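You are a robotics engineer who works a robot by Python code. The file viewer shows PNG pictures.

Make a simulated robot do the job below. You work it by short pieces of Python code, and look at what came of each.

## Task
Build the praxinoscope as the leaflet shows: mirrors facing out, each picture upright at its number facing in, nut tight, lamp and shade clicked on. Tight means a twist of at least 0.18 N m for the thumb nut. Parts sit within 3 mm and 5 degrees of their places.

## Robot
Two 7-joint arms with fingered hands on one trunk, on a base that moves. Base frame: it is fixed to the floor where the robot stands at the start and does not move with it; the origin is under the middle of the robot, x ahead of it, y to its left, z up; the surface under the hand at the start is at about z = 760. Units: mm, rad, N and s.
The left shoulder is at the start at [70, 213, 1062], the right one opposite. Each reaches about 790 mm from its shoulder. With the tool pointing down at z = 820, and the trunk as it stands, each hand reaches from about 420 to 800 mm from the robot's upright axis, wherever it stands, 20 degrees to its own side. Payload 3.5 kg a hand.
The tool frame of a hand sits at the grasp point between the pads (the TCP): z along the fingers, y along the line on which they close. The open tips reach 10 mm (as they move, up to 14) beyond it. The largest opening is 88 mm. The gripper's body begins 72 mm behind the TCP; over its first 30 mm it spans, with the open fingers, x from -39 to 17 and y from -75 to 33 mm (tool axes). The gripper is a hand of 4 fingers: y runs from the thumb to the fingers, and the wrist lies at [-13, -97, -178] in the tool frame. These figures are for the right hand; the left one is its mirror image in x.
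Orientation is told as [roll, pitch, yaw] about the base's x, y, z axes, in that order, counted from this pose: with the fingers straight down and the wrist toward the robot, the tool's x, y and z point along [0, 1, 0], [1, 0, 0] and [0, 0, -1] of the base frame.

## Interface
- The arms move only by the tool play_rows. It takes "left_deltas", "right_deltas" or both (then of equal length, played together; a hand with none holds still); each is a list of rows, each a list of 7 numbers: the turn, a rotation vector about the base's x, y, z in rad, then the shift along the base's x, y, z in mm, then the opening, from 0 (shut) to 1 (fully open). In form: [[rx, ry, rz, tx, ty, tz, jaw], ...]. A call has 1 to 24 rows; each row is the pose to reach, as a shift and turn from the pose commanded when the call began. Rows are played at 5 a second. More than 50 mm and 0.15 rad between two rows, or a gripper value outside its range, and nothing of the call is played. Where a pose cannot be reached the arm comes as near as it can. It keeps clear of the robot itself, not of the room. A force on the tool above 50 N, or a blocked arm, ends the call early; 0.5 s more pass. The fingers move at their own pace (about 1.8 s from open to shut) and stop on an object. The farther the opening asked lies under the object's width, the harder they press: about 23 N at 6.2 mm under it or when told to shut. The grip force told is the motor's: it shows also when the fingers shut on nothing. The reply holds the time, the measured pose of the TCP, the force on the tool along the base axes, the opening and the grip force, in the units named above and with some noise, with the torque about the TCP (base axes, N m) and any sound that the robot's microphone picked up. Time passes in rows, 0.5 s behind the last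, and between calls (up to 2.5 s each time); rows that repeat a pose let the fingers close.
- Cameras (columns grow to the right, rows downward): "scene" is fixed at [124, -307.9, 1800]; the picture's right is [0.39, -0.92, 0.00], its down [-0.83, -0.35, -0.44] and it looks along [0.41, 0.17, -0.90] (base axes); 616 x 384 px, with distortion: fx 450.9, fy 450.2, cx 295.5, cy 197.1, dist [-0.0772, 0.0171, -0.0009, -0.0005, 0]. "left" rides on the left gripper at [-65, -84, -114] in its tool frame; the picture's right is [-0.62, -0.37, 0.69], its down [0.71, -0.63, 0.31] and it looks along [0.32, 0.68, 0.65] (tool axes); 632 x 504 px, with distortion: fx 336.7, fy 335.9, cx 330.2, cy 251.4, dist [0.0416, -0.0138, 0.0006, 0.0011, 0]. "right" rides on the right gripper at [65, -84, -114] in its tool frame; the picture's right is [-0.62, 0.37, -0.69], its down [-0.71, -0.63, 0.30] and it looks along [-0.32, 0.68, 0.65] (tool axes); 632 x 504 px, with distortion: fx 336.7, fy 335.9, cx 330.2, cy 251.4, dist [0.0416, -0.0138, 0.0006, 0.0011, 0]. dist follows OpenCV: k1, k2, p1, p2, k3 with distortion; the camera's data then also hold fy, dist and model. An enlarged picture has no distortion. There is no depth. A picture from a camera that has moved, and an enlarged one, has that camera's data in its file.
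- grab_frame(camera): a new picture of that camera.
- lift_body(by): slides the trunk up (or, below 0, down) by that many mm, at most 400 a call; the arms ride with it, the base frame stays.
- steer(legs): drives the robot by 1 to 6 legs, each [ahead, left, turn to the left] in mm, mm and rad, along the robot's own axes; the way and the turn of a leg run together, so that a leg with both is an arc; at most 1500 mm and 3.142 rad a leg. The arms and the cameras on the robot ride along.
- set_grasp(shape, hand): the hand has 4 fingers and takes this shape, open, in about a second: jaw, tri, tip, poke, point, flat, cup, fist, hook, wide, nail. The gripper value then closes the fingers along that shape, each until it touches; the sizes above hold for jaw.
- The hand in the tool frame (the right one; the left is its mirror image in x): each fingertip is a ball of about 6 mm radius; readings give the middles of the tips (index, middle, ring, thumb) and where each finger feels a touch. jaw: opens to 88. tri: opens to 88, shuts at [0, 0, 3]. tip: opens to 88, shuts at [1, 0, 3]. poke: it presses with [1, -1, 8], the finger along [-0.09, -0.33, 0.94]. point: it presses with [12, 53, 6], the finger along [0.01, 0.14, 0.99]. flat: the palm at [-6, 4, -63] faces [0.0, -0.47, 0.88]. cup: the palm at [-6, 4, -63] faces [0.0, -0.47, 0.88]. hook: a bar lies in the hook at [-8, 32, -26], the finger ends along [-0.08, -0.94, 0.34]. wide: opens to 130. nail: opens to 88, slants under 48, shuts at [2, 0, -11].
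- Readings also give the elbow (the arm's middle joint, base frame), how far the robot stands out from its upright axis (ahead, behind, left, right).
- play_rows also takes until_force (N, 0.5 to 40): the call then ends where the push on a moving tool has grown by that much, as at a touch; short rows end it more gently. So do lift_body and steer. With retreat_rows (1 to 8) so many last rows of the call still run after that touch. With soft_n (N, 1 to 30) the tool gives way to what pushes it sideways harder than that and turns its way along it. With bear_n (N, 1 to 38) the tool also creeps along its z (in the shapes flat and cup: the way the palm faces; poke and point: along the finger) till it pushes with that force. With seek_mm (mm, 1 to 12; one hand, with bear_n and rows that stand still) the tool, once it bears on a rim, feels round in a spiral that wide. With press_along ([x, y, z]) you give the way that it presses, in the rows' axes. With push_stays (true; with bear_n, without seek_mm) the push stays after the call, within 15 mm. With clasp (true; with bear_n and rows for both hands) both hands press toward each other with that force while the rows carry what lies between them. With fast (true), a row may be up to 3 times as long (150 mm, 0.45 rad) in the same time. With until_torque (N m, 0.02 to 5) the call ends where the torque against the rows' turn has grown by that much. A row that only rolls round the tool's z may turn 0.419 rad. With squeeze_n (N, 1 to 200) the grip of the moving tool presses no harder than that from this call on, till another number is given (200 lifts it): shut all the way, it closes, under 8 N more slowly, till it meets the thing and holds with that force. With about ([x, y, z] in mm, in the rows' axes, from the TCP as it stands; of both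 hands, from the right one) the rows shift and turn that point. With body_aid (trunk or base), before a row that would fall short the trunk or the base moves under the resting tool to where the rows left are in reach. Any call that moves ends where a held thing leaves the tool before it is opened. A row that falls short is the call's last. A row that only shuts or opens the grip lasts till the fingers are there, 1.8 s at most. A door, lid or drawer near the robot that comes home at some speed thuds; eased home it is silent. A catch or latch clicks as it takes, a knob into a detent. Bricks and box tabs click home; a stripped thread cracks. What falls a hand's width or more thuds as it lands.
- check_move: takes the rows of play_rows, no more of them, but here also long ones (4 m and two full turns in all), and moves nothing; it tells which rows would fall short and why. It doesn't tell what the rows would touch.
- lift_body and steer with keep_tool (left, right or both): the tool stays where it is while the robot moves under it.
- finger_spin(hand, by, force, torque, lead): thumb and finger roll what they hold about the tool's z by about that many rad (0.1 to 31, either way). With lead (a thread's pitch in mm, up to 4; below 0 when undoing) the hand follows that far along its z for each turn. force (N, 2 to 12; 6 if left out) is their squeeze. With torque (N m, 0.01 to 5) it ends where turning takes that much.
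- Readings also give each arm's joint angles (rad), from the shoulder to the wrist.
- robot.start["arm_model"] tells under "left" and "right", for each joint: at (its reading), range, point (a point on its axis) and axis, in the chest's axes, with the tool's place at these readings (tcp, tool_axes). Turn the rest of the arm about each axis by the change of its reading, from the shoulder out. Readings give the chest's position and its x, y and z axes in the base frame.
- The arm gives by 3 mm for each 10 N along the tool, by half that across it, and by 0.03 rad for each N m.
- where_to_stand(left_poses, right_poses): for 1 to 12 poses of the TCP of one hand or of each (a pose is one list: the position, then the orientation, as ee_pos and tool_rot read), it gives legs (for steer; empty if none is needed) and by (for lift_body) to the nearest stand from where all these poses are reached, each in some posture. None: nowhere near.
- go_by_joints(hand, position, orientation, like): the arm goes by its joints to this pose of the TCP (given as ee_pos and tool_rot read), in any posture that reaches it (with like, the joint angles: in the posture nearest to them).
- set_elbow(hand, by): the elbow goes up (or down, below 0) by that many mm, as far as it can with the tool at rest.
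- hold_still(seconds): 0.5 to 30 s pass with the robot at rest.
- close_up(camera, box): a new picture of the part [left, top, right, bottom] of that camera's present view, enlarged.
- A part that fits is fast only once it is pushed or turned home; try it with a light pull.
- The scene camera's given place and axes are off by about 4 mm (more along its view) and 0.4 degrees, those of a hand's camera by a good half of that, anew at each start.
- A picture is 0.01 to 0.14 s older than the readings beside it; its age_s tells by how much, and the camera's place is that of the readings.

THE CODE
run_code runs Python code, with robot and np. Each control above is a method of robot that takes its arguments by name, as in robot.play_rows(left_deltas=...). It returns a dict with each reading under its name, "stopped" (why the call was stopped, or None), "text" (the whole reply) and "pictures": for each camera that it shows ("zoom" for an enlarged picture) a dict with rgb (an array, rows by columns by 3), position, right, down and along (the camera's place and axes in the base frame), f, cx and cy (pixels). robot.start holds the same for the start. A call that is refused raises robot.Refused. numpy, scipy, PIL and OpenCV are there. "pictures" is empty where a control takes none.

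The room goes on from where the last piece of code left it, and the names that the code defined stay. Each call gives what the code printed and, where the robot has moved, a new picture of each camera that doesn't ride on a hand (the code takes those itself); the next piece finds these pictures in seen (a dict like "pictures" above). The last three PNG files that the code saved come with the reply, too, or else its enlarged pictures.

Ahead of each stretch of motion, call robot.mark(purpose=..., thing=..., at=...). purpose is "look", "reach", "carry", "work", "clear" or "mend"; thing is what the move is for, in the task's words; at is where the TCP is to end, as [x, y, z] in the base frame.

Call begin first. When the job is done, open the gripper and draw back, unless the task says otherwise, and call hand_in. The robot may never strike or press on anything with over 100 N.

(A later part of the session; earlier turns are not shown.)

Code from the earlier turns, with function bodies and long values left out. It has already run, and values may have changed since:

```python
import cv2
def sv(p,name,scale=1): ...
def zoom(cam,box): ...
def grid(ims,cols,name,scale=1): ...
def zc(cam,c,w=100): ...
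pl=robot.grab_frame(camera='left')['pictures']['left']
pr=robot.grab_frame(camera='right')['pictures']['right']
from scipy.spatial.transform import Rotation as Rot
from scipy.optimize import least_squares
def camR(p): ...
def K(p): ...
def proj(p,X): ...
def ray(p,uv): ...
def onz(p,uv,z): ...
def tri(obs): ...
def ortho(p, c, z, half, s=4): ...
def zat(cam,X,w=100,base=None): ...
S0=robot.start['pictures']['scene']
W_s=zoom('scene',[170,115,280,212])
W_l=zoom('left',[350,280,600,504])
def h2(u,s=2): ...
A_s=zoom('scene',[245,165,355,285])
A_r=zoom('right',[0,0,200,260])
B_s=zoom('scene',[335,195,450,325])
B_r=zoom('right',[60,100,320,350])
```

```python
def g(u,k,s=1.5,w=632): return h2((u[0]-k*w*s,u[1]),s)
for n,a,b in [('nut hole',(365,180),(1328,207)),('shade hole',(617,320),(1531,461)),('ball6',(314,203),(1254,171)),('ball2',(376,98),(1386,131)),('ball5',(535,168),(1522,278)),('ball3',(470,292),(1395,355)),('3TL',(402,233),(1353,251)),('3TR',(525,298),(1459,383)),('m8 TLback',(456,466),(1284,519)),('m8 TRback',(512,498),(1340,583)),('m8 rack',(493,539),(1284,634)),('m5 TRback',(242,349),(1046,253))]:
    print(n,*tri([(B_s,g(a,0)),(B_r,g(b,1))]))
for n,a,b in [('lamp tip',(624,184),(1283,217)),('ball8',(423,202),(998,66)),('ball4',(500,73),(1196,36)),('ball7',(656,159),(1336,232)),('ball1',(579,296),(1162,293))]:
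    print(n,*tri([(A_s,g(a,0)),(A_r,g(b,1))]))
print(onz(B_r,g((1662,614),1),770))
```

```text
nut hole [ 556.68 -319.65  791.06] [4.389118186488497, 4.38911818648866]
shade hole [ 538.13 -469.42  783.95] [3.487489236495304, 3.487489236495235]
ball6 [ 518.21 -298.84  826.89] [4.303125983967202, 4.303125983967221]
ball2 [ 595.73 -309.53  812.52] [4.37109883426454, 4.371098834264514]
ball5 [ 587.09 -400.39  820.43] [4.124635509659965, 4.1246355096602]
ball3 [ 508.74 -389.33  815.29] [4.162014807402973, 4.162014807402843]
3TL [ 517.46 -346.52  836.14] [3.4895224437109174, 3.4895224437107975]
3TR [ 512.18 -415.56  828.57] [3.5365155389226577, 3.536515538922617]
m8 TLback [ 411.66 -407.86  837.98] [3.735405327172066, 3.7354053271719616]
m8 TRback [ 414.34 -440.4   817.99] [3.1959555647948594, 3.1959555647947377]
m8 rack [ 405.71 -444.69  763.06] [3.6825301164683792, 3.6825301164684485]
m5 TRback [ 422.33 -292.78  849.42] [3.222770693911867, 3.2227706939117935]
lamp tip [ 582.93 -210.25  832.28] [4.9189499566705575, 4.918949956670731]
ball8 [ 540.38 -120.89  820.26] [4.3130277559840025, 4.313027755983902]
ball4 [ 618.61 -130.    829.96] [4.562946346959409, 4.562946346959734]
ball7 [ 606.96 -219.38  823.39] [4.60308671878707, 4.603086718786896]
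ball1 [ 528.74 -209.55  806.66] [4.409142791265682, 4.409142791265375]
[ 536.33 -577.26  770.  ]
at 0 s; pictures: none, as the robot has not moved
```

```python
AM=robot.start['arm_model']
R0=np.array([[0,1,0],[1,0,0],[0,0,-1.]]).T   # columns = tool axes
def Rtool(rpy): return Rot.from_euler('xyz',rpy).as_matrix()@R0
def rpy_of(R): return Rot.from_matrix(R@R0.T).as_euler('xyz')
def Ryaw(d): return Rot.from_euler('z',d,degrees=True).as_matrix()
def rotm(a,t):
    Kx=np.array([[0,-a[2],a[1]],[a[2],0,-a[0]],[-a[1],a[0],0]]); return np.eye(3)+np.sin(t)*Kx+(1-np.cos(t))*Kx@Kx
ARM={}
for h in ('left','right'):
    m=AM[h]; ax=np.array(m['axis']); ax/=np.linalg.norm(ax,axis=1)[:,None]
    T=np.array(m['tool_axes']).T; U,S_,Vt=np.linalg.svd(T)
    ARM[h]=dict(q0=np.array(m['at']),rng=np.array(m['range']),pt=np.array(m['point']),ax=ax,tcp=np.array(m['tcp']),T=U@Vt)
def fk(h,q):
    m=ARM[h];R=np.eye(3);t=np.zeros(3);P=[];A=[]
    for i in range(7):
        P.append(R@m['pt'][i]+t);A.append(R@m['ax'][i])
        Ri=rotm(m['ax'][i],q[i]-m['q0'][i]); t=t+R@(m['pt'][i]-Ri@m['pt'][i]); R=R@Ri
    return R@m['tcp']+t,R@m['T'],np.array(P),np.array(A)
def ik(h,p,R,q,it=60,marg=0.08):
    m=ARM[h];q=np.array(q,float);lo=m['rng'][:,0]+marg;hi=m['rng'][:,1]-marg
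    q=np.clip(q,lo,hi)
    for k in range(it):
        x,T,P,A=fk(h,q)
        e=np.r_[(p-x)/200,Rot.from_matrix(R@T.T).as_rotvec()]
        if np.linalg.norm(e)<1e-3: break
        J=np.r_[np.cross(A,x-P).T/200,A.T]
        w=np.ones(7)
        for _ in range(3):
            Jw=J*w; dq=w*(Jw.T@np.linalg.solve(Jw@Jw.T+1e-3*np.eye(6),e))
            bad=((q<=lo+1e-6)&(dq<0))|((q>=hi-1e-6)&(dq>0))
            if not bad.any(): break
            w[bad]=0
        s=np.abs(dq).max()
        if s>0.4: dq*=0.4/s
        q=np.clip(q+dq,lo,hi)
    return q,np.linalg.norm(e)
rng_=np.random.default_rng(0)
def reach(h,p,yaw,base=(0,0,0),lift=0,n=6):
    Rb=Ryaw(base[2]); pc=Rb.T@(np.array(p)-np.array([base[0],base[1],1061.6+lift])); Rc=Rb.T@Ryaw(yaw)@R0
    m=ARM[h]
    for k in range(n):
        q0=m['q0'] if k==0 else rng_.uniform(m['rng'][:,0],m['rng'][:,1])
        q,e=ik(h,pc,Rc,q0)
        if e<2e-3: return q
    return None
C=np.array([594,90.])
import time;t0=time.time()
for base,lift in [((0,0,0),0),((100,0,0),0),((150,50,0),0),((150,50,0),100),((200,50,0),100)]:
    print(base,lift)
    for h in ('right','left'):
        s='';s2=''
        for k in range(8):
            ph=3-45*k; d=np.array([np.cos(np.radians(ph)),np.sin(np.radians(ph))])
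            s+=str(k+1) if reach(h,[*(C+55*d),835],ph+180,base,lift) is not None else '.'
            s2+=str(k+1) if reach(h,[*(C+110*d),825],ph,base,lift) is not None else '.'
        s3=''.join('x' if reach(h,[461-50*k/7,-75-358*k/7,810],-8,base,lift) is not None else '.' for k in range(8))
        s4=''.join('x' if reach(h,[461-50*k/7,-75-358*k/7,810],172,base,lift) is not None else '.' for k in range(8))
        print('  ',h,'mirror',s,'pic',s2,'pick',s3,'pick rev',s4)
print(time.time()-t0)
```

```text
(0, 0, 0) 0
   right mirror ..345... pic ........ pick xxxxxxxx pick rev xxxxxxxx
   left mirror ...4567. pic 123456.8 pick xx...... pick rev ........
(100, 0, 0) 0
   right mirror .2345... pic 1....678 pick .......x pick rev xxxxxxxx
   left mirror ...45678 pic 12345678 pick x....... pick rev ........
(150, 50, 0) 0
   right mirror .2345... pic 12.4.678 pick .......x pick rev xxxxxx.x
   left mirror 1...5678 pic 12345678 pick ........ pick rev ........
(150, 50, 0) 100
   right mirror .2345... pic 12..5678 pick .....xxx pick rev xxxxxxx.
   left mirror 1...5678 pic 12345678 pick x....... pick rev ........
(200, 50, 0) 100
   right mirror .2345... pic 12.45678 pick ......xx pick rev xxxxxxxx
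   left mirror 1...5678 pic 12345678 pick x....... pick rev ........
46.6549973487854
at 0 s; pictures: none, as the robot has not moved
```

```python
sv(robot.grab_frame(camera='scene')['pictures']['scene'],'a.png',2.5)
sv(zoom('scene',[0,0,300,190]),'b.png',2)
sv(zoom('right',[0,200,400,504]),'c.png',1.5)
```

```text
at 0 s; pictures: a.png, b.png, c.png
```

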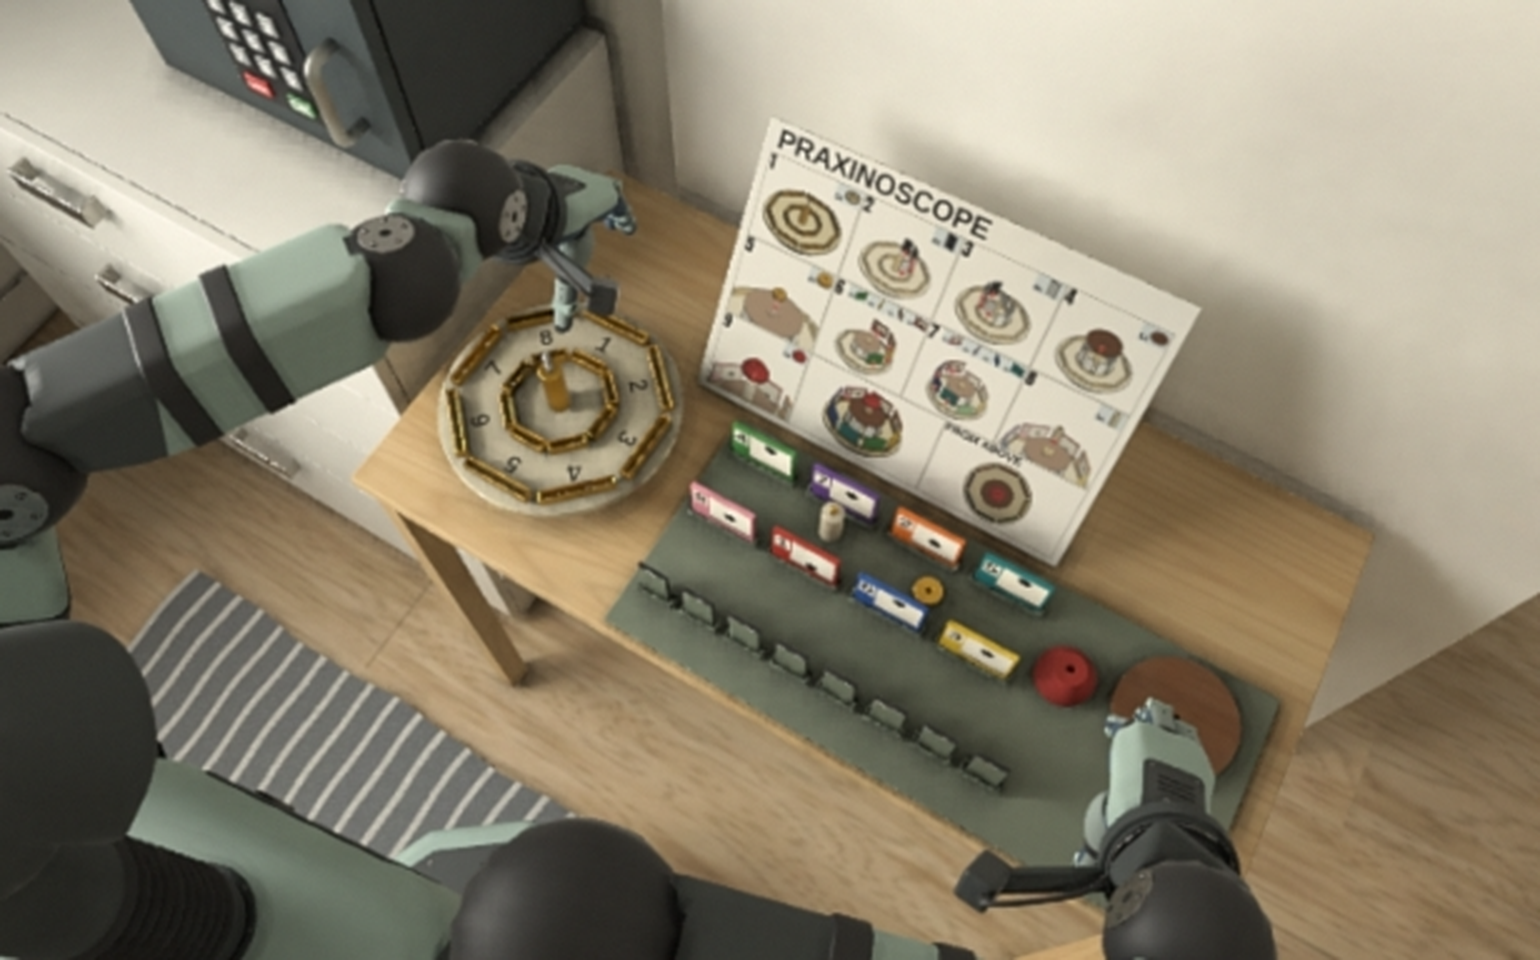

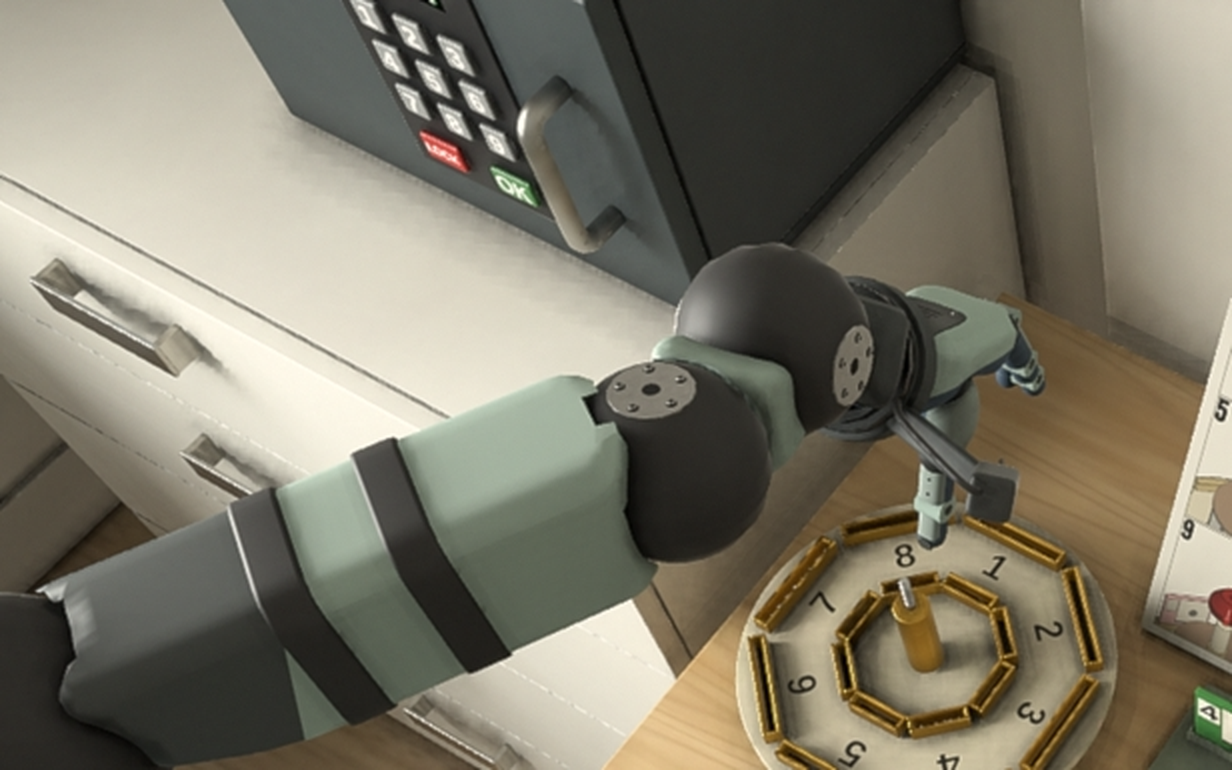

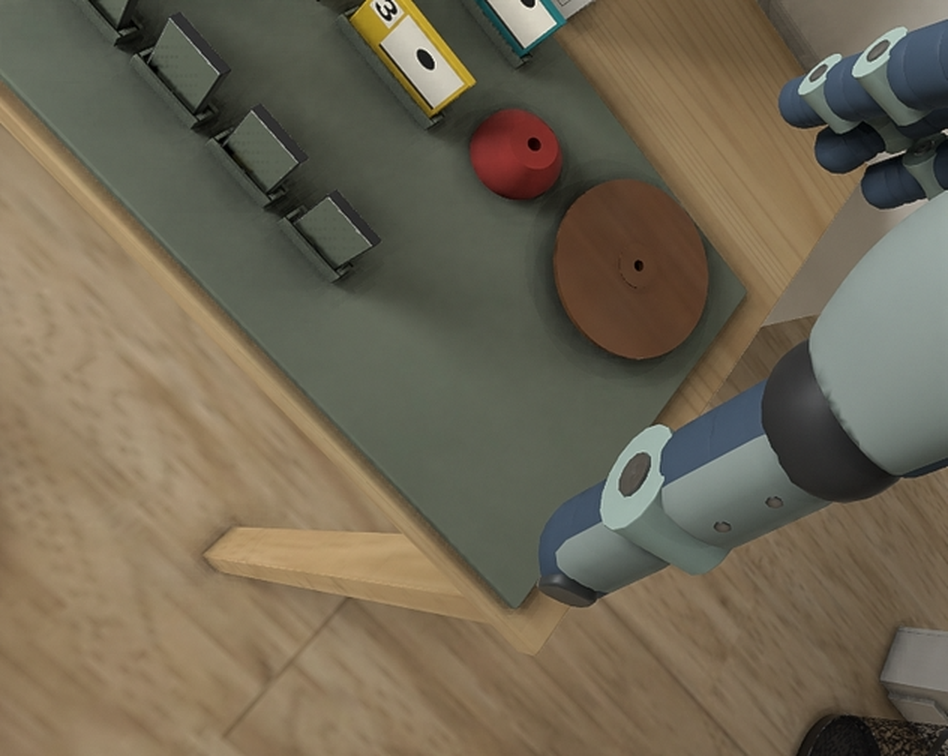

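```python
import os; print(os.cpu_count())
def rotmB(a,t):
    Kx=np.array([[0,-a[2],a[1]],[a[2],0,-a[0]],[-a[1],a[0],0]]); return np.eye(3)+np.sin(t)[:,None,None]*Kx+(1-np.cos(t))[:,None,None]*(Kx@Kx)
def fkB(h,q):
    m=ARM[h];N=len(q);R=np.tile(np.eye(3),(N,1,1));t=np.zeros((N,3));P=[];A=[]
    for i in range(7):
        P.append(R@m['pt'][i]+t);A.append(R@m['ax'][i])
        Ri=rotmB(m['ax'][i],q[:,i]-m['q0'][i]); t=t+(R@(m['pt'][i]-Ri@m['pt'][i])[...,None])[...,0]; R=R@Ri
    return R@m['tcp']+t,R@m['T'],np.stack(P,1),np.stack(A,1)
def ikB(h,p,R,q,it=40,marg=0.1):
    m=ARM[h];lo=m['rng'][:,0]+marg;hi=m['rng'][:,1]-marg;q=np.clip(q,lo,hi)
    for k in range(it):
        x,T,P,A=fkB(h,q)
        e=np.c_[(p-x)/200,Rot.from_matrix(R@T.transpose(0,2,1)).as_rotvec()]
        J=np.concatenate([np.cross(A,x[:,None]-P)/200,A],2).transpose(0,2,1)
        w=np.ones_like(q)
        for _ in range(2):
            Jw=J*w[:,None,:]; dq=(Jw.transpose(0,2,1)@np.linalg.solve(Jw@Jw.transpose(0,2,1)+1e-3*np.eye(6),e[...,None]))[...,0]
            w[((q<=lo+1e-6)&(dq<0))|((q>=hi-1e-6)&(dq>0))]=0
        dq*=np.minimum(1,0.4/(np.abs(dq).max(1,keepdims=True)+1e-9))
        q=np.clip(q+dq,lo,hi)
    return q,np.linalg.norm(e,axis=1)
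def reachB(h,poses,base,lift,n=6,marg=0.1):
    Rb=Ryaw(base[2]);m=ARM[h]
    pc=np.array([Rb.T@(np.array(p)-np.array([base[0],base[1],1061.6+lift])) for p,y in poses]);Rc=np.array([Rb.T@Ryaw(y)@R0 for p,y in poses])
    q0=rng_.uniform(m['rng'][:,0],m['rng'][:,1],(len(poses)*n,7))*0.6+0.4*np.array([1,0.8,0,1.3,0,0,0])
    q,e=ikB(h,np.repeat(pc,n,0),np.repeat(Rc,n,0),q0,marg=marg)
    return (e.reshape(-1,n)<3e-3).any(1),q.reshape(-1,n,7),e.reshape(-1,n)
# map: for each yaw, reachable region relative to the base, for a few lifts
for lift in (0,100,200):
  print('lift',lift)
  xs=np.arange(200,751,50); ys=np.arange(200,-551,-75)
  rows=['' for x in xs]
  yaws=(-90,-45,-8,48,93,138,172)
  for yw in yaws:
    ok=reachB('right',[([x,y,825],yw) for x in xs for y in ys],(0,0,0),lift,n=4)[0].reshape(len(xs),-1)
    for i in range(len(xs)): rows[i]+=''.join('#' if o else '.' for o in ok[i])+'  '
  print('    ',''.join(f'{y:<13}' for y in yaws))
  for i in range(len(xs))[::-1]: print(xs[i],'',rows[i])
print(ys)
```

```text
2
lift 0
     -90          -45          -8           48           93           138          172          
750  ...........  ...........  .....##....  ...........  ...........  ...........  ...........  
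700  ...........  ....#####..  ....#####..  ...####....  ...........  ...........  ...........  
650  ......###..  ...########  ..########.  ..######...  ...........  ...........  ...........  
600  ......#####  ....#######  ..#########  .#########.  ..######...  ...........  ...........  
550  .....######  ...########  ..#########  ##########.  .########..  ...#####...  ......#....  
500  .....######  ...########  .##########  ###########  ##########.  ..##.####..  ...######..  
450  ....#######  ...########  ..#########  #####.#####  ##########.  .#########.  ..########.  
400  ....#######  ...########  ..###..####  ###########  ######.####  .##.#######  ..#########  
350  ....#######  ....#....##  ...#....###  ###...#####  #.#####.###  ###########  ..#..######  
300  ....##...##  .........##  .........##  ###....####  ####.######  ###########  ..#########  
250  ....#.....#  ..........#  .........##  .#.......##  ###.....###  ###########  .......####  
200  ..........#  ..........#  .........##  ........###  #......####  #.#.....###  .#.#...####  
lift 100
     -90          -45          -8           48           93           138          172          
750  ...........  ...........  ...........  ...........  ...........  ...........  ...........  
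700  ...........  .....####..  ....#####..  ...........  ...........  ...........  ...........  
650  .......#...  ...#.#####.  ..########.  ..######...  ...........  ...........  ...........  
600  ......####.  ...########  ..#########  .########..  ...####....  ...........  ...........  
550  .....######  ..#########  .##########  .#########.  .#######...  ......#....  ...........  
500  .....######  ...########  ..#########  ###########  .########..  ..#######..  ...######..  
450  ....#######  ...########  .##########  ###########  ####.###.#.  ..########.  ...#######.  
400  ....#######  ....#######  .##########  ###########  ###########  .#########.  ..#########  
350  ....#######  ....#######  ...##..####  ######.####  ###########  .#.########  ..#########  
300  ....#######  .........##  ........###  ####..#####  ######.####  ##.#.#.####  .....####.#  
250  ....##...##  .........##  ........###  ###....####  ####.######  ####.######  ..#.#######  
200  .........##  .........##  .........##  #......####  ###....####  #.##..#####  .#####.####  
lift 200
     -90          -45          -8           48           93           138          172          
750  ...........  ...........  ...........  ...........  ...........  ...........  ...........  
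700  ...........  ...........  ...........  ...........  ...........  ...........  ...........  
650  ...........  .....####..  ....#####..  ....##.....  ...........  ...........  ...........  
600  ......###..  ...#######.  ..########.  ..######...  ...........  ...........  ...........  
550  ......#####  ...########  ..#########  .########..  ..#####....  ...........  ...........  
500  ...#.######  ..#########  .##########  ##########.  .########..  ...####....  .....#.....  
450  .....######  ..#.#######  .##########  ###########  .########..  ..#######..  ....#####..  
400  ....#######  ...########  .##########  #######.###  #######.##.  ..##.#####.  ...#######.  
350  ....#######  ....#######  .##########  ###########  ####.######  .###.#####.  ...########  
300  ....#######  .....######  ...########  ###########  ###########  .#.########  ...########  
250  .....######  ......#####  ..#########  ###########  ###########  .##########  ..#########  
200  .....######  ......#####  .....######  ###########  ###########  #####.#####  ..##.#.####  
[ 200  125   50  -25 -100 -175 -250 -325 -400 -475 -550]
at 0 s; pictures: none, as the robot has not moved
```

```python
L0=pl;Rr0=pr
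Z={}
Z['l1']=zc('left',(465,355),105);Z['l2']=zc('left',(480,425),105);Z['l3']=zc('left',(550,430),105);Z['l4']=zc('left',(450,395),105)
grid([Z[k]['rgb'] for k in ('l1','l2','l3','l4')],2,'a.png',1.3)
Z['r1']=zc('right',(143,290),105);Z['r2']=zc('right',(268,304),105);Z['r3']=zc('right',(220,257),105);Z['r4']=zc('right',(53,185),105)
grid([Z[k]['rgb'] for k in ('r1','r2','r3','r4')],2,'b.png',1.3)
```

```text
at 0 s; pictures: a.png, b.png
```

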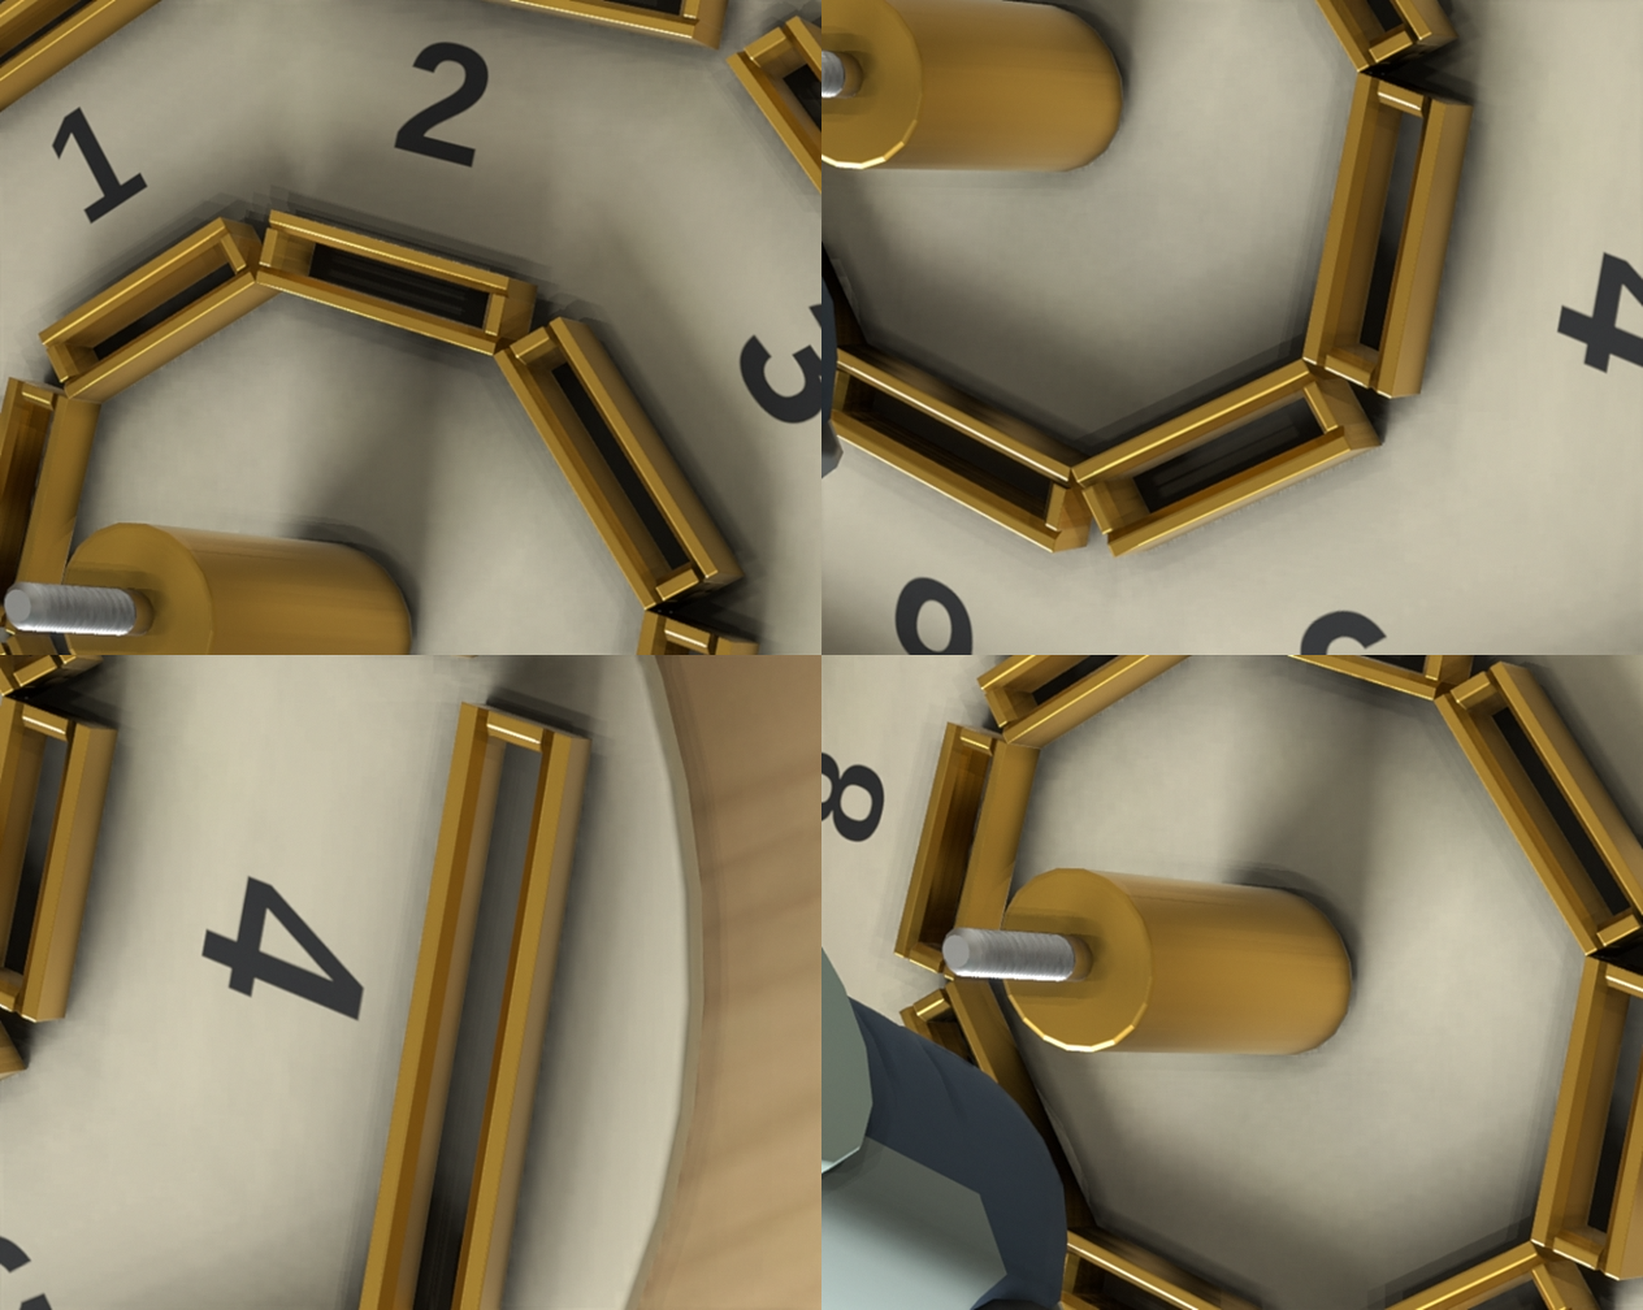

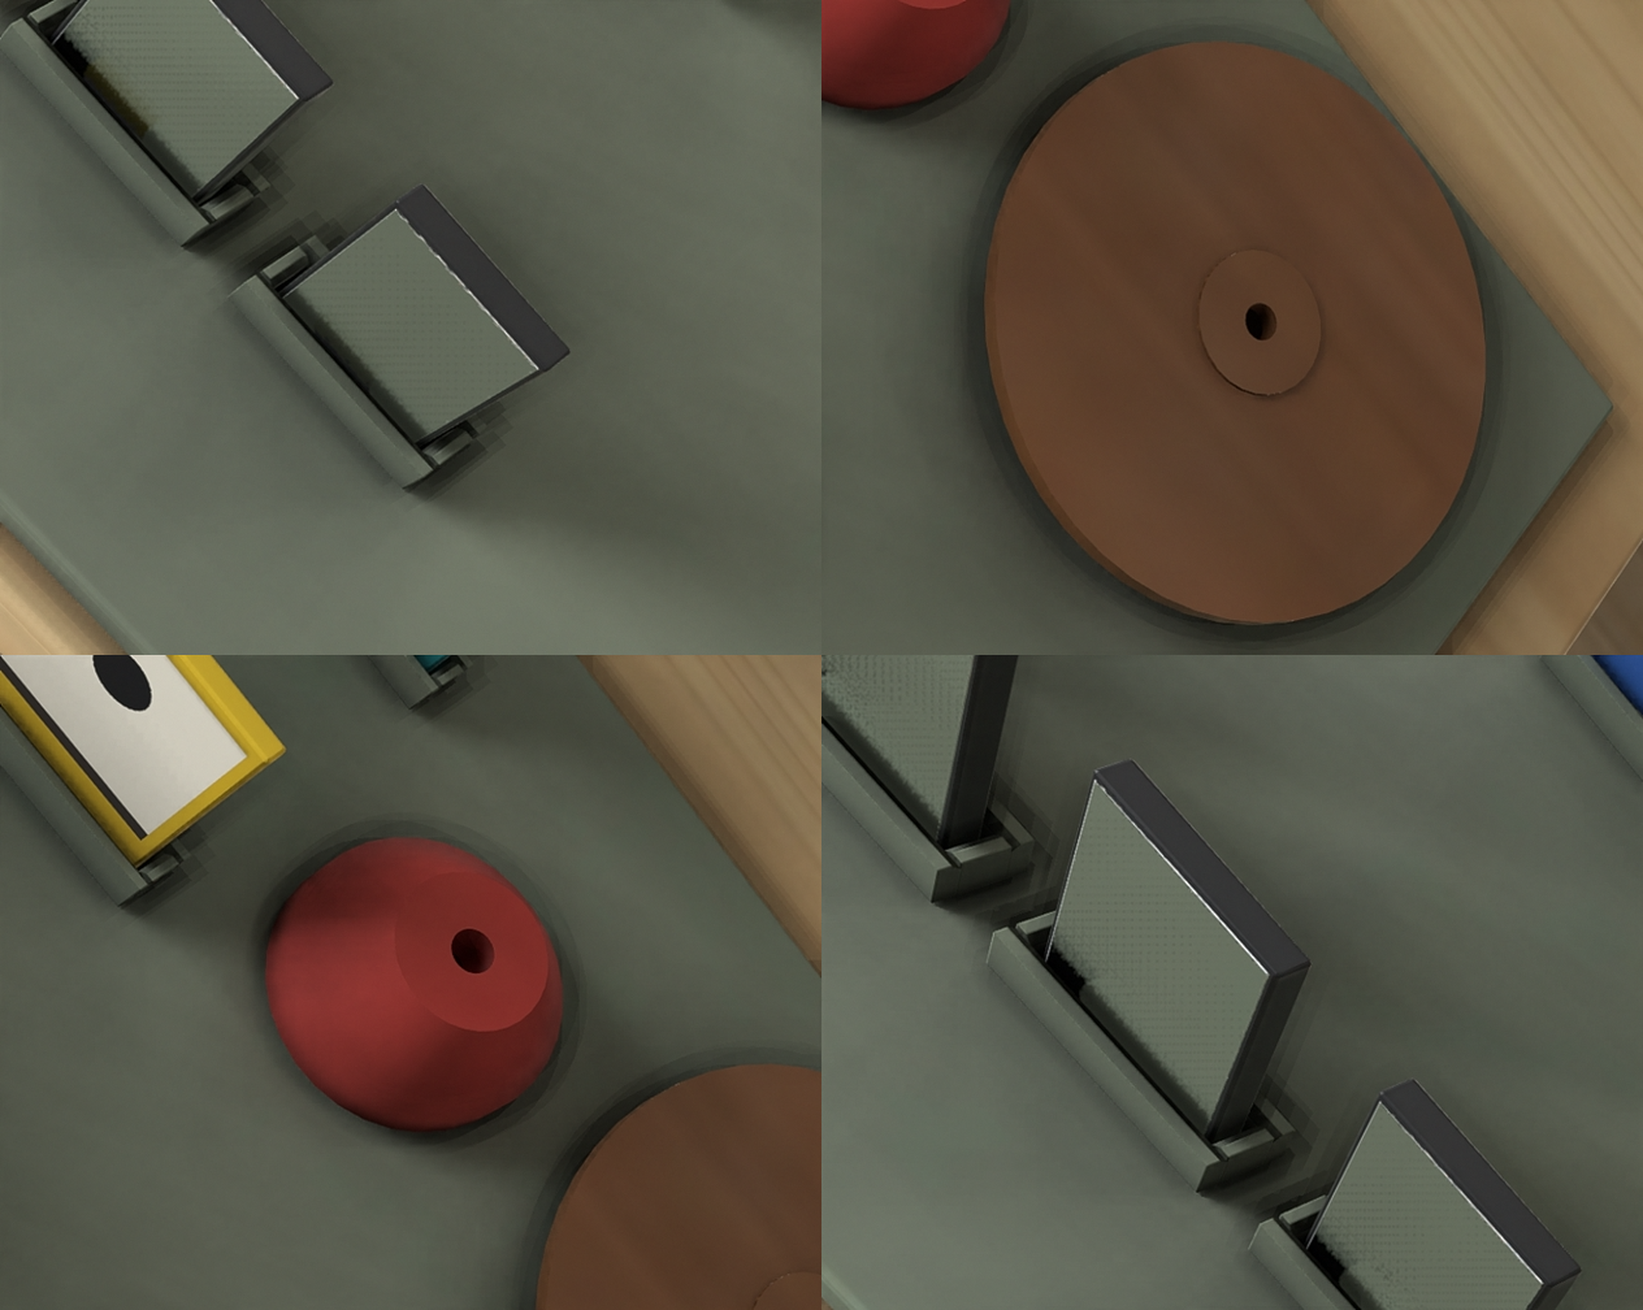

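```python
# landmarks by centroid of dark blobs (balls on pictures, holes, digits)
def blob(p,uv,rad=25,dark=True,show=None):
    im=p['rgb'].astype(np.float32).mean(2) if not isinstance(dark,str) else p['rgb'][...,0].astype(np.float32)
    u,v=int(round(uv[0])),int(round(uv[1]))
    x0,y0=max(u-rad,0),max(v-rad,0); sub=cv2.GaussianBlur(im,(0,0),0.8)[y0:v+rad+1,x0:u+rad+1]
    lo=np.percentile(sub,2);hi=np.percentile(sub,70);m=(sub<(lo+hi)/2).astype(np.uint8)
    n,lab,st,cen=cv2.connectedComponentsWithStats(m)
    best=None
    for i in range(1,n):
        if st[i,4]<8: continue
        d=np.linalg.norm(cen[i]+[x0,y0]-uv)
        if best is None or d<best[0]: best=(d,cen[i]+[x0,y0],st[i,4])
    return best[1],best[2]
OBS=[]  # (name,cam,pic,uv,sigma px)
def add(name,cam,p,uv,s=1.0): OBS.append((name,cam,p,np.array(uv,float),s))
rough={'b6':(B_s,g((314,203),0),B_r,g((1254,171),1)),'b2':(B_s,g((376,98),0),B_r,g((1386,131),1)),'b5':(B_s,g((535,168),0),B_r,g((1522,278),1)),'b3':(B_s,g((470,292),0),B_r,g((1395,355),1)),
'b8':(A_s,g((423,202),0),A_r,g((998,66),1)),'b4':(A_s,g((500,73),0),A_r,g((1196,36),1)),'b7':(A_s,g((656,159),0),A_r,g((1336,232),1)),'nut':(B_s,g((365,180),0),B_r,g((1328,207),1)),'shade':(B_s,g((617,320),0),B_r,g((1531,461),1))}
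def rezoom(cam,base,p,uv,w):
    X=p['position']+ray(p,uv)[0]*500; z=zat(cam,X,w,base); return z,proj(z,X)[0]
tiles=[]
for n,(a,ua,b,ub) in rough.items():
    for cam,base,p,uv,w in(('scene',S0,a,ua,100),('right',Rr0,b,ub,105)):
        z,u=rezoom(cam,base,p,uv,w); c,ar=blob(z,u,22 if cam=='scene' else 35,'r' if n in('nut','shade') else True)
        add(n,cam,z,c,0.6)
        t=z['rgb'].copy();cv2.drawMarker(t,tuple(int(round(x)) for x in c),(0,255,0),0,10); tiles.append(cv2.getRectSubPix(t,(120,120),tuple(map(float,c))))
z=zc('left',(590,245),105); Z['l5']=z
grid(tiles,6,'a.png',1.3); sv(z,'b.png')
# leaflet in three cameras
LF={'scene':zoom('scene',[275,40,485,230]),'left':zoom('left',[315,0,632,290]),'right':zoom('right',[80,0,400,230])}
grid([LF[k]['rgb'] for k in LF],3,'c.png')
```

```text
Traceback (most recent call last):
  File "code11", line 27, in <module>
    z=zc('left',(590,245),105); Z['l5']=z
  File "code2", line 15, in zc
    return zoom(cam,[c[0]-w/2,c[1]-h/2,c[0]+w/2,c[1]+h/2])
  File "code2", line 3, in zoom
    return robot.close_up(camera=cam,box=[float(b) for b in box])['pictures']['zoom']
           ~~~~~~~~~~~~~~^^^^^^^^^^^^^^^^^^^^^^^^^^^^^^^^^^^^^^^^
Refused: 642.5 is not a number from 0 to 632
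at 0 s; pictures: 059_zoom.png, 060_zoom.png, 061_zoom.png
```

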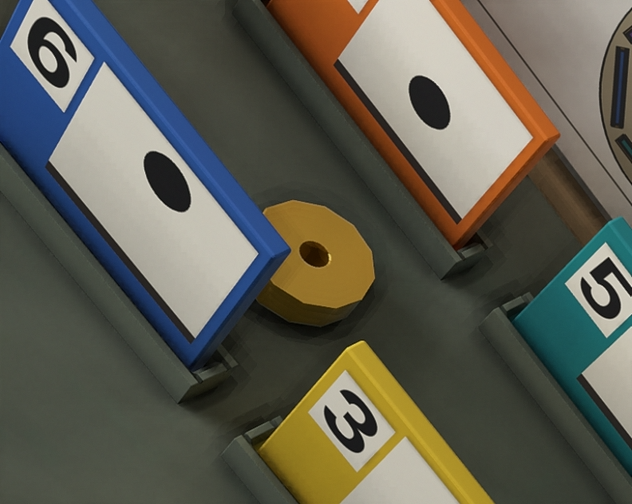

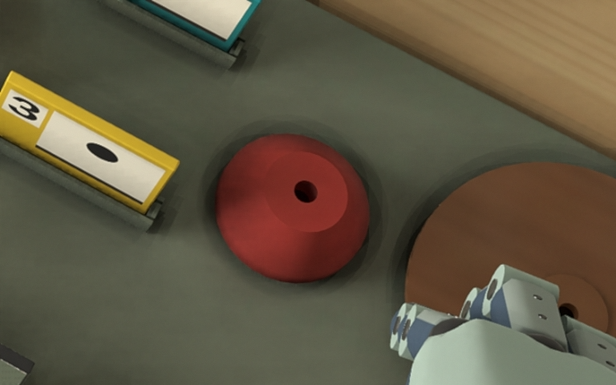

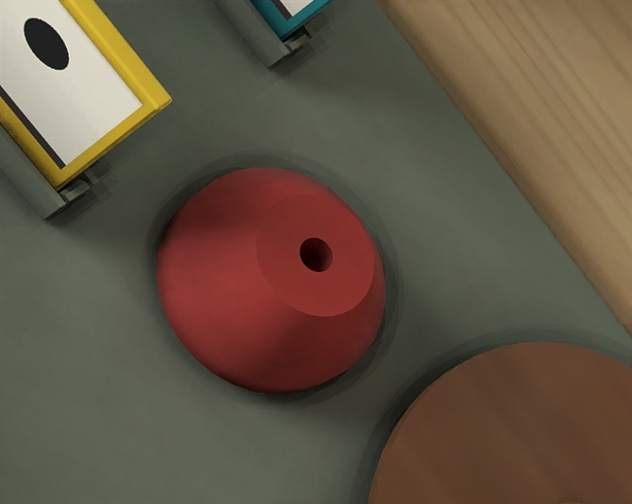

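```python
def zc(cam,c,w=100):
    W,H=(616,384) if cam=='scene' else (632,504); h=w*H/W
    c=np.clip(c,[w/2,h/2],[W-w/2,H-h/2])
    return zoom(cam,[max(0,c[0]-w/2),max(0,c[1]-h/2),min(W,c[0]+w/2),min(H,c[1]+h/2)])
z=zc('left',(590,245),105); Z['l5']=z
grid(tiles,6,'a.png',1.3); sv(z,'b.png')
LF={'scene':zoom('scene',[275,40,485,230]),'left':zoom('left',[315,0,632,290]),'right':zoom('right',[80,0,400,230])}
grid([LF[k]['rgb'] for k in LF],3,'c.png')
```

```text
at 0 s; pictures: a.png, b.png, c.png
```

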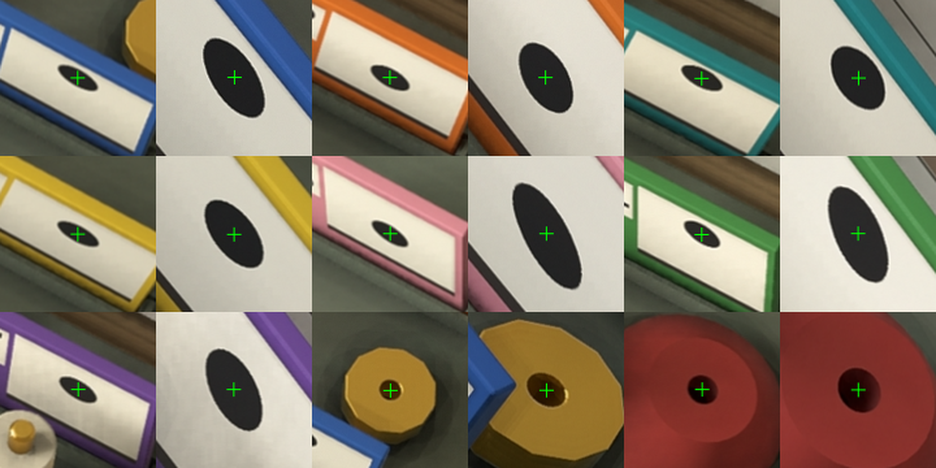

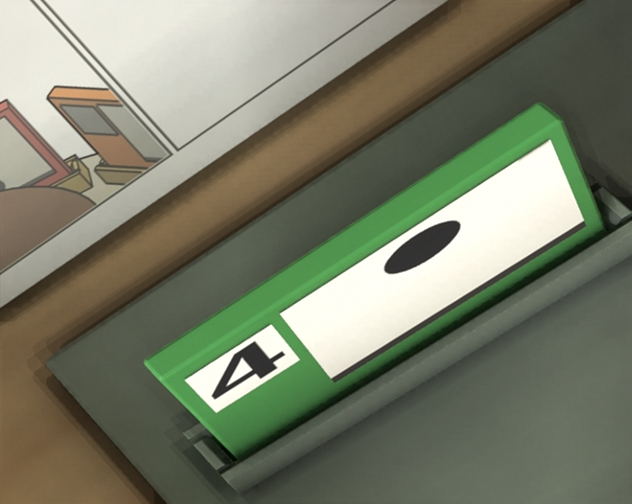

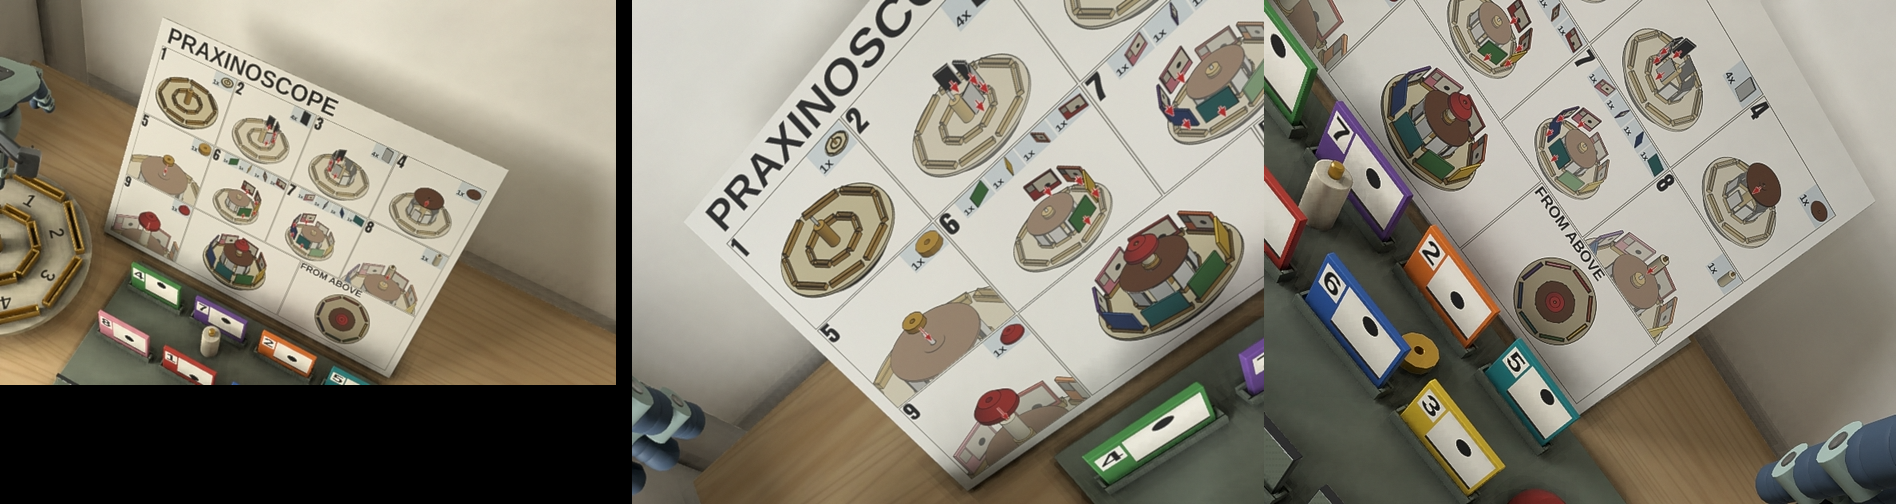

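```python
c,_=blob(Z['l5'],(422,247),60); add('b4','left',Z['l5'],c,0.6)
TL,e=tri([(LF['scene'],(163,18)),(LF['left'],(685-632,220))]);BL,e2=tri([(LF['scene'],(104,231)),(LF['left'],(971-632,489))])
TR,e3=tri([(LF['scene'],(508,170)),(LF['right'],(1873-1264,200))]);BR,e4=tri([(LF['scene'],(392,378)),(LF['right'],(1580-1264,408))])
print(TL,BL,TR,BR,e,e2,e3,e4)
def patch(p,X,a,b,half,s):
    n=int(2*half*s)+1; t=(np.arange(n)-(n-1)/2)/s
    U,V=np.meshgrid(t,t); P=X+U[...,None]*a+V[...,None]*b
    uv=proj(p,P.reshape(-1,3)).astype(np.float32)
    H,W=p['rgb'].shape[:2]
    ok=(uv[:,0]>=0)&(uv[:,0]<W)&(uv[:,1]>=0)&(uv[:,1]<H)
    return cv2.remap(p['rgb'].astype(np.float32),uv[:,0].reshape(n,n),uv[:,1].reshape(n,n),cv2.INTER_LINEAR,borderMode=cv2.BORDER_REPLICATE),ok.mean()
def match(pa,pb,X,a,b,half=14,srch=16,s=2,Xb=None):
    Xb=X if Xb is None else Xb
    A,oa=patch(pa,X,a,b,half,s);B,ob=patch(pb,Xb,a,b,half+srch,s)
    if oa<1 or ob<0.85: return None
    A=cv2.GaussianBlur(A.mean(2),(0,0),1);B=cv2.GaussianBlur(B.mean(2),(0,0),1)
    if A.std()<12: return None
    M=cv2.matchTemplate(B,A,cv2.TM_CCOEFF_NORMED); _,mx,_,(i,j)=cv2.minMaxLoc(M)
    if i in(0,M.shape[1]-1) or j in (0,M.shape[0]-1): return None
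    di=.5*(M[j,i-1]-M[j,i+1])/(M[j,i-1]-2*mx+M[j,i+1]);dj=.5*(M[j-1,i]-M[j+1,i])/(M[j-1,i]-2*mx+M[j+1,i])
    d=(np.array([i+di,j+dj])-(M.shape[0]-1)/2)/s
    return Xb+d[0]*a+d[1]*b,mx
la=(TR-TL+BR-BL);la/=np.linalg.norm(la);lb=(BL-TL+BR-TR);lb-=la*(lb@la);lb/=np.linalg.norm(lb);lc=(TL+TR+BL+BR)/4
OBS=[o for o in OBS if not o[0].startswith(('lf','dg'))]
cnt=0
for i,u in enumerate(np.arange(-180,181,30)):
  for j,v in enumerate(np.arange(-120,121,30)):
    X=lc+u*la+v*lb; got=False
    for cam in('left','right'):
        m=match(LF['scene'],LF[cam],X,la,lb,srch=22)
        if m and m[1]>0.9: add(f'lf{i}_{j}',cam,LF[cam],proj(LF[cam],m[0])[0],0.6);got=True;cnt+=1
    if got: add(f'lf{i}_{j}','scene',LF['scene'],proj(LF['scene'],X)[0],0.4)
print(cnt)
ex,ey,ez=np.eye(3)
for k,a,b in [(4,(655,588),(893,653)),(2,(858,312),(612,212)),(1,(748,183),(411,247)),(6,(357,421),(483,838)),(3,(822,480),(825,364)),(5,(462,563),(735,866)),(8,(566,160),(297,413))]:
    X=onz(W_s,h2(a),790);Xb=onz(W_l,h2(b),790)
    m=match(W_s,W_l,X,ex,ey,half=11,srch=5,s=3,Xb=Xb); print(k,X,m)
    add(f'dg{k}','scene',W_s,proj(W_s,X)[0],0.5);add(f'dg{k}','left',W_l,proj(W_l,m[0])[0],0.6)
```

```text
[ 864.18  -32.29 1010.84] [692.71 -19.11 775.06] [ 788.05 -449.04 1028.51] [ 628.95 -427.18  792.29] [0.6028916716614335, 0.6028916716613405] [4.97139577082219, 4.971395770821962] [4.336372639556473, 4.336372639556477] [6.784870231294597, 6.784870231294596]
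111
4 [543.02  47.89 790.  ] (array([530.28,  50.29, 790.  ]), 0.973756730556488)
2 [662.25  31.64 790.  ] (array([650.84,  34.17, 790.  ]), 0.9884389638900757)
1 [694.48  87.87 790.  ] (array([683.06,  91.27, 790.  ]), 0.9961603879928589)
6 [560.72 165.73 790.  ] (array([547.72, 169.86, 790.  ]), 0.9944088459014893)
3 [599.55  15.37 790.  ] (array([587.54,  17.45, 790.  ]), 0.9905385375022888)
5 [527.2  109.24 790.  ] (array([514.1, 112.5, 790. ]), 0.990864098072052)
8 [678.98 149.26 790.  ] (array([667.13, 153.46, 790.  ]), 0.992107093334198)
at 0 s; pictures: none, as the robot has not moved
```

```python
from scipy.sparse import lil_matrix
CAL={c:np.zeros(6) for c in('scene','left','right')}
SIG={'scene':np.array([4,4,6,.007,.007,.007]),'left':np.array([2.2]*3+[.004]*3),'right':np.array([2.2]*3+[.004]*3)}
def corr(p,cam,d=None,w=None):
    d=CAL[cam] if d is None else d
    R=camR(p); q=dict(p); Rn=Rot.from_rotvec(d[3:]).as_matrix().T@R
    pos=p['position']+d[:3]@R
    if w is not None:
        pos=pos+w[:3]; Rn=Rn@Rot.from_rotvec(w[3:]).as_matrix().T
    q['position']=pos;q['right'],q['down'],q['along']=Rn
    return q
def BA(OBS,extra=None,posesig=(0.3,0.0015),verbose=True):
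    names=sorted({o[0] for o in OBS}); names=[n for n in names if len({tuple(np.round(o[2]['position']/20)) for o in OBS if o[0]==n})>1]
    ob=[o for o in OBS if o[0] in names]; idx={n:i for i,n in enumerate(names)}
    pics={}
    for o in ob: pics.setdefault(id(o[2]),[o[1],o[2],[],[],[]]); e=pics[id(o[2])]; e[2].append(idx[o[0]]);e[3].append(o[3]);e[4].append(o[4])
    pics=list(pics.values()); cams=list(CAL)
    hp=[i for i,e in enumerate(pics) if e[0]!='scene']; hpi={i:k for k,i in enumerate(hp)}
    X0=np.array([tri([(corr(o[2],o[1]),o[3]) for o in ob if o[0]==n])[0] for n in names])
    n0=18+6*len(hp); ps=np.array([posesig[0]]*3+[posesig[1]]*3)
    sc=np.r_[np.concatenate([SIG[c] for c in cams]),np.tile(ps,len(hp)),np.ones(X0.size)]
    def f(z):
        x=z*sc; X=x[n0:].reshape(-1,3)+X0; r=[z[:n0]]
        for i,(cam,p,ii,uv,s) in enumerate(pics):
            k=cams.index(cam); w=x[18+6*hpi[i]:24+6*hpi[i]] if i in hpi else None
            e=((proj(corr(p,cam,x[6*k:6*k+6],w),X[ii])-np.array(uv))/np.array(s)[:,None]).ravel()
            r.append(np.sign(e)*np.sqrt(2*4*(np.sqrt(1+e*e/4)-1)))
        if extra: r.append(extra({n:X[i] for n,i in idx.items()}))
        return np.concatenate(r)
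    z0=np.zeros(len(sc)); z0[:18]=np.concatenate([CAL[c]/SIG[c] for c in cams])
    res=least_squares(f,z0,method='lm' if len(z0)<900 else 'trf',diff_step=None,max_nfev=30*len(z0))
    x=res.x*sc; cov=np.linalg.inv(res.jac.T@res.jac); sd=np.sqrt(np.diag(cov))*sc
    for k,c in enumerate(cams):
        CAL[c]=x[6*k:6*k+6]
        if verbose: print(c,CAL[c][:3],np.degrees(CAL[c][3:]),'+-',sd[6*k:6*k+3],np.degrees(sd[6*k+3:6*k+6]))
    if verbose: print('rms',np.sqrt(np.mean(res.fun**2)),'pose',np.sqrt(np.mean(res.x[18:n0]**2)))
    X=x[n0:].reshape(-1,3)+X0
    return {n:X[i] for n,i in idx.items()},{n:sd[n0+3*i:n0+3*i+3] for n,i in idx.items()}
def extra(P):
    z=np.array([P[n][2] for n in P if n.startswith('dg')]); return (z-z.mean())/0.1
# noise of the readings
rs=[robot.grab_frame(camera='right')['pictures']['right'] for i in range(6)]
print(np.array([r['position'] for r in rs]),np.array([r['along'] for r in rs])*1000)
t0=time.time();P,SD=BA(OBS,extra);print(time.time()-t0)
for n in P:
    if not n.startswith('lf'): print(n,P[n],SD[n])
```

```text
[[ 241.8 -393.8 1234. ]
 [ 241.8 -393.8 1234. ]
 [ 241.8 -393.8 1234. ]
 [ 241.8 -393.8 1234. ]
 [ 241.8 -393.8 1234. ]
 [ 241.8 -393.8 1234. ]] [[ 682.7 -324.2 -654.8]
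 [ 682.7 -324.2 -654.8]
 [ 682.7 -324.2 -654.8]
 [ 682.7 -324.2 -654.8]
 [ 682.7 -324.2 -654.8]
 [ 682.7 -324.2 -654.8]]
scene [-0.73 -0.26 -1.06] [-0.24 -0.34 -0.13] +- [2.74 2.87 4.15] [0.17 0.17 0.16]
left [-1.36 -0.47 -1.78] [ 0.04 -0.06  0.05] +- [1.82 1.78 1.9 ] [0.18 0.18 0.16]
right [-1.4   0.51  1.96] [-0.17  0.11 -0.12] +- [1.76 1.96 1.68] [0.19 0.18 0.16]
rms 0.20837453237852696 pose 0.10122720438890634
38.11195135116577
b2 [ 594.3  -307.9   807.28] [3.19 2.07 4.96]
b3 [ 504.28 -387.89  815.83] [3.06 2.23 5.7 ]
b4 [ 620.4  -126.02  819.08] [2.88 2.15 4.  ]
b5 [ 581.31 -398.84  822.63] [3.28 2.29 5.11]
b6 [ 517.34 -297.02  819.93] [2.74 2.   4.79]
b7 [ 607.01 -217.03  815.26] [3.1  2.04 4.62]
b8 [ 542.57 -115.63  807.3 ] [2.7  2.21 4.48]
dg1 [677.46  87.11 804.96] [3.29 3.07 3.94]
dg2 [646.05  31.62 804.96] [3.07 2.74 3.94]
dg3 [584.53  15.41 804.96] [2.71 2.61 3.94]
dg4 [528.9   47.32 804.96] [2.46 2.73 3.94]
dg5 [513.19 107.78 804.96] [2.45 3.06 3.94]
dg6 [545.91 163.55 804.96] [2.63 3.43 3.94]
dg8 [662.03 147.57 804.96] [3.24 3.42 3.94]
nut [ 555.52 -318.15  784.74] [3.13 2.09 5.44]
shade [ 526.33 -465.74  798.16] [3.49 2.67 6.43]
at 0 s; pictures: none, as the robot has not moved
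```

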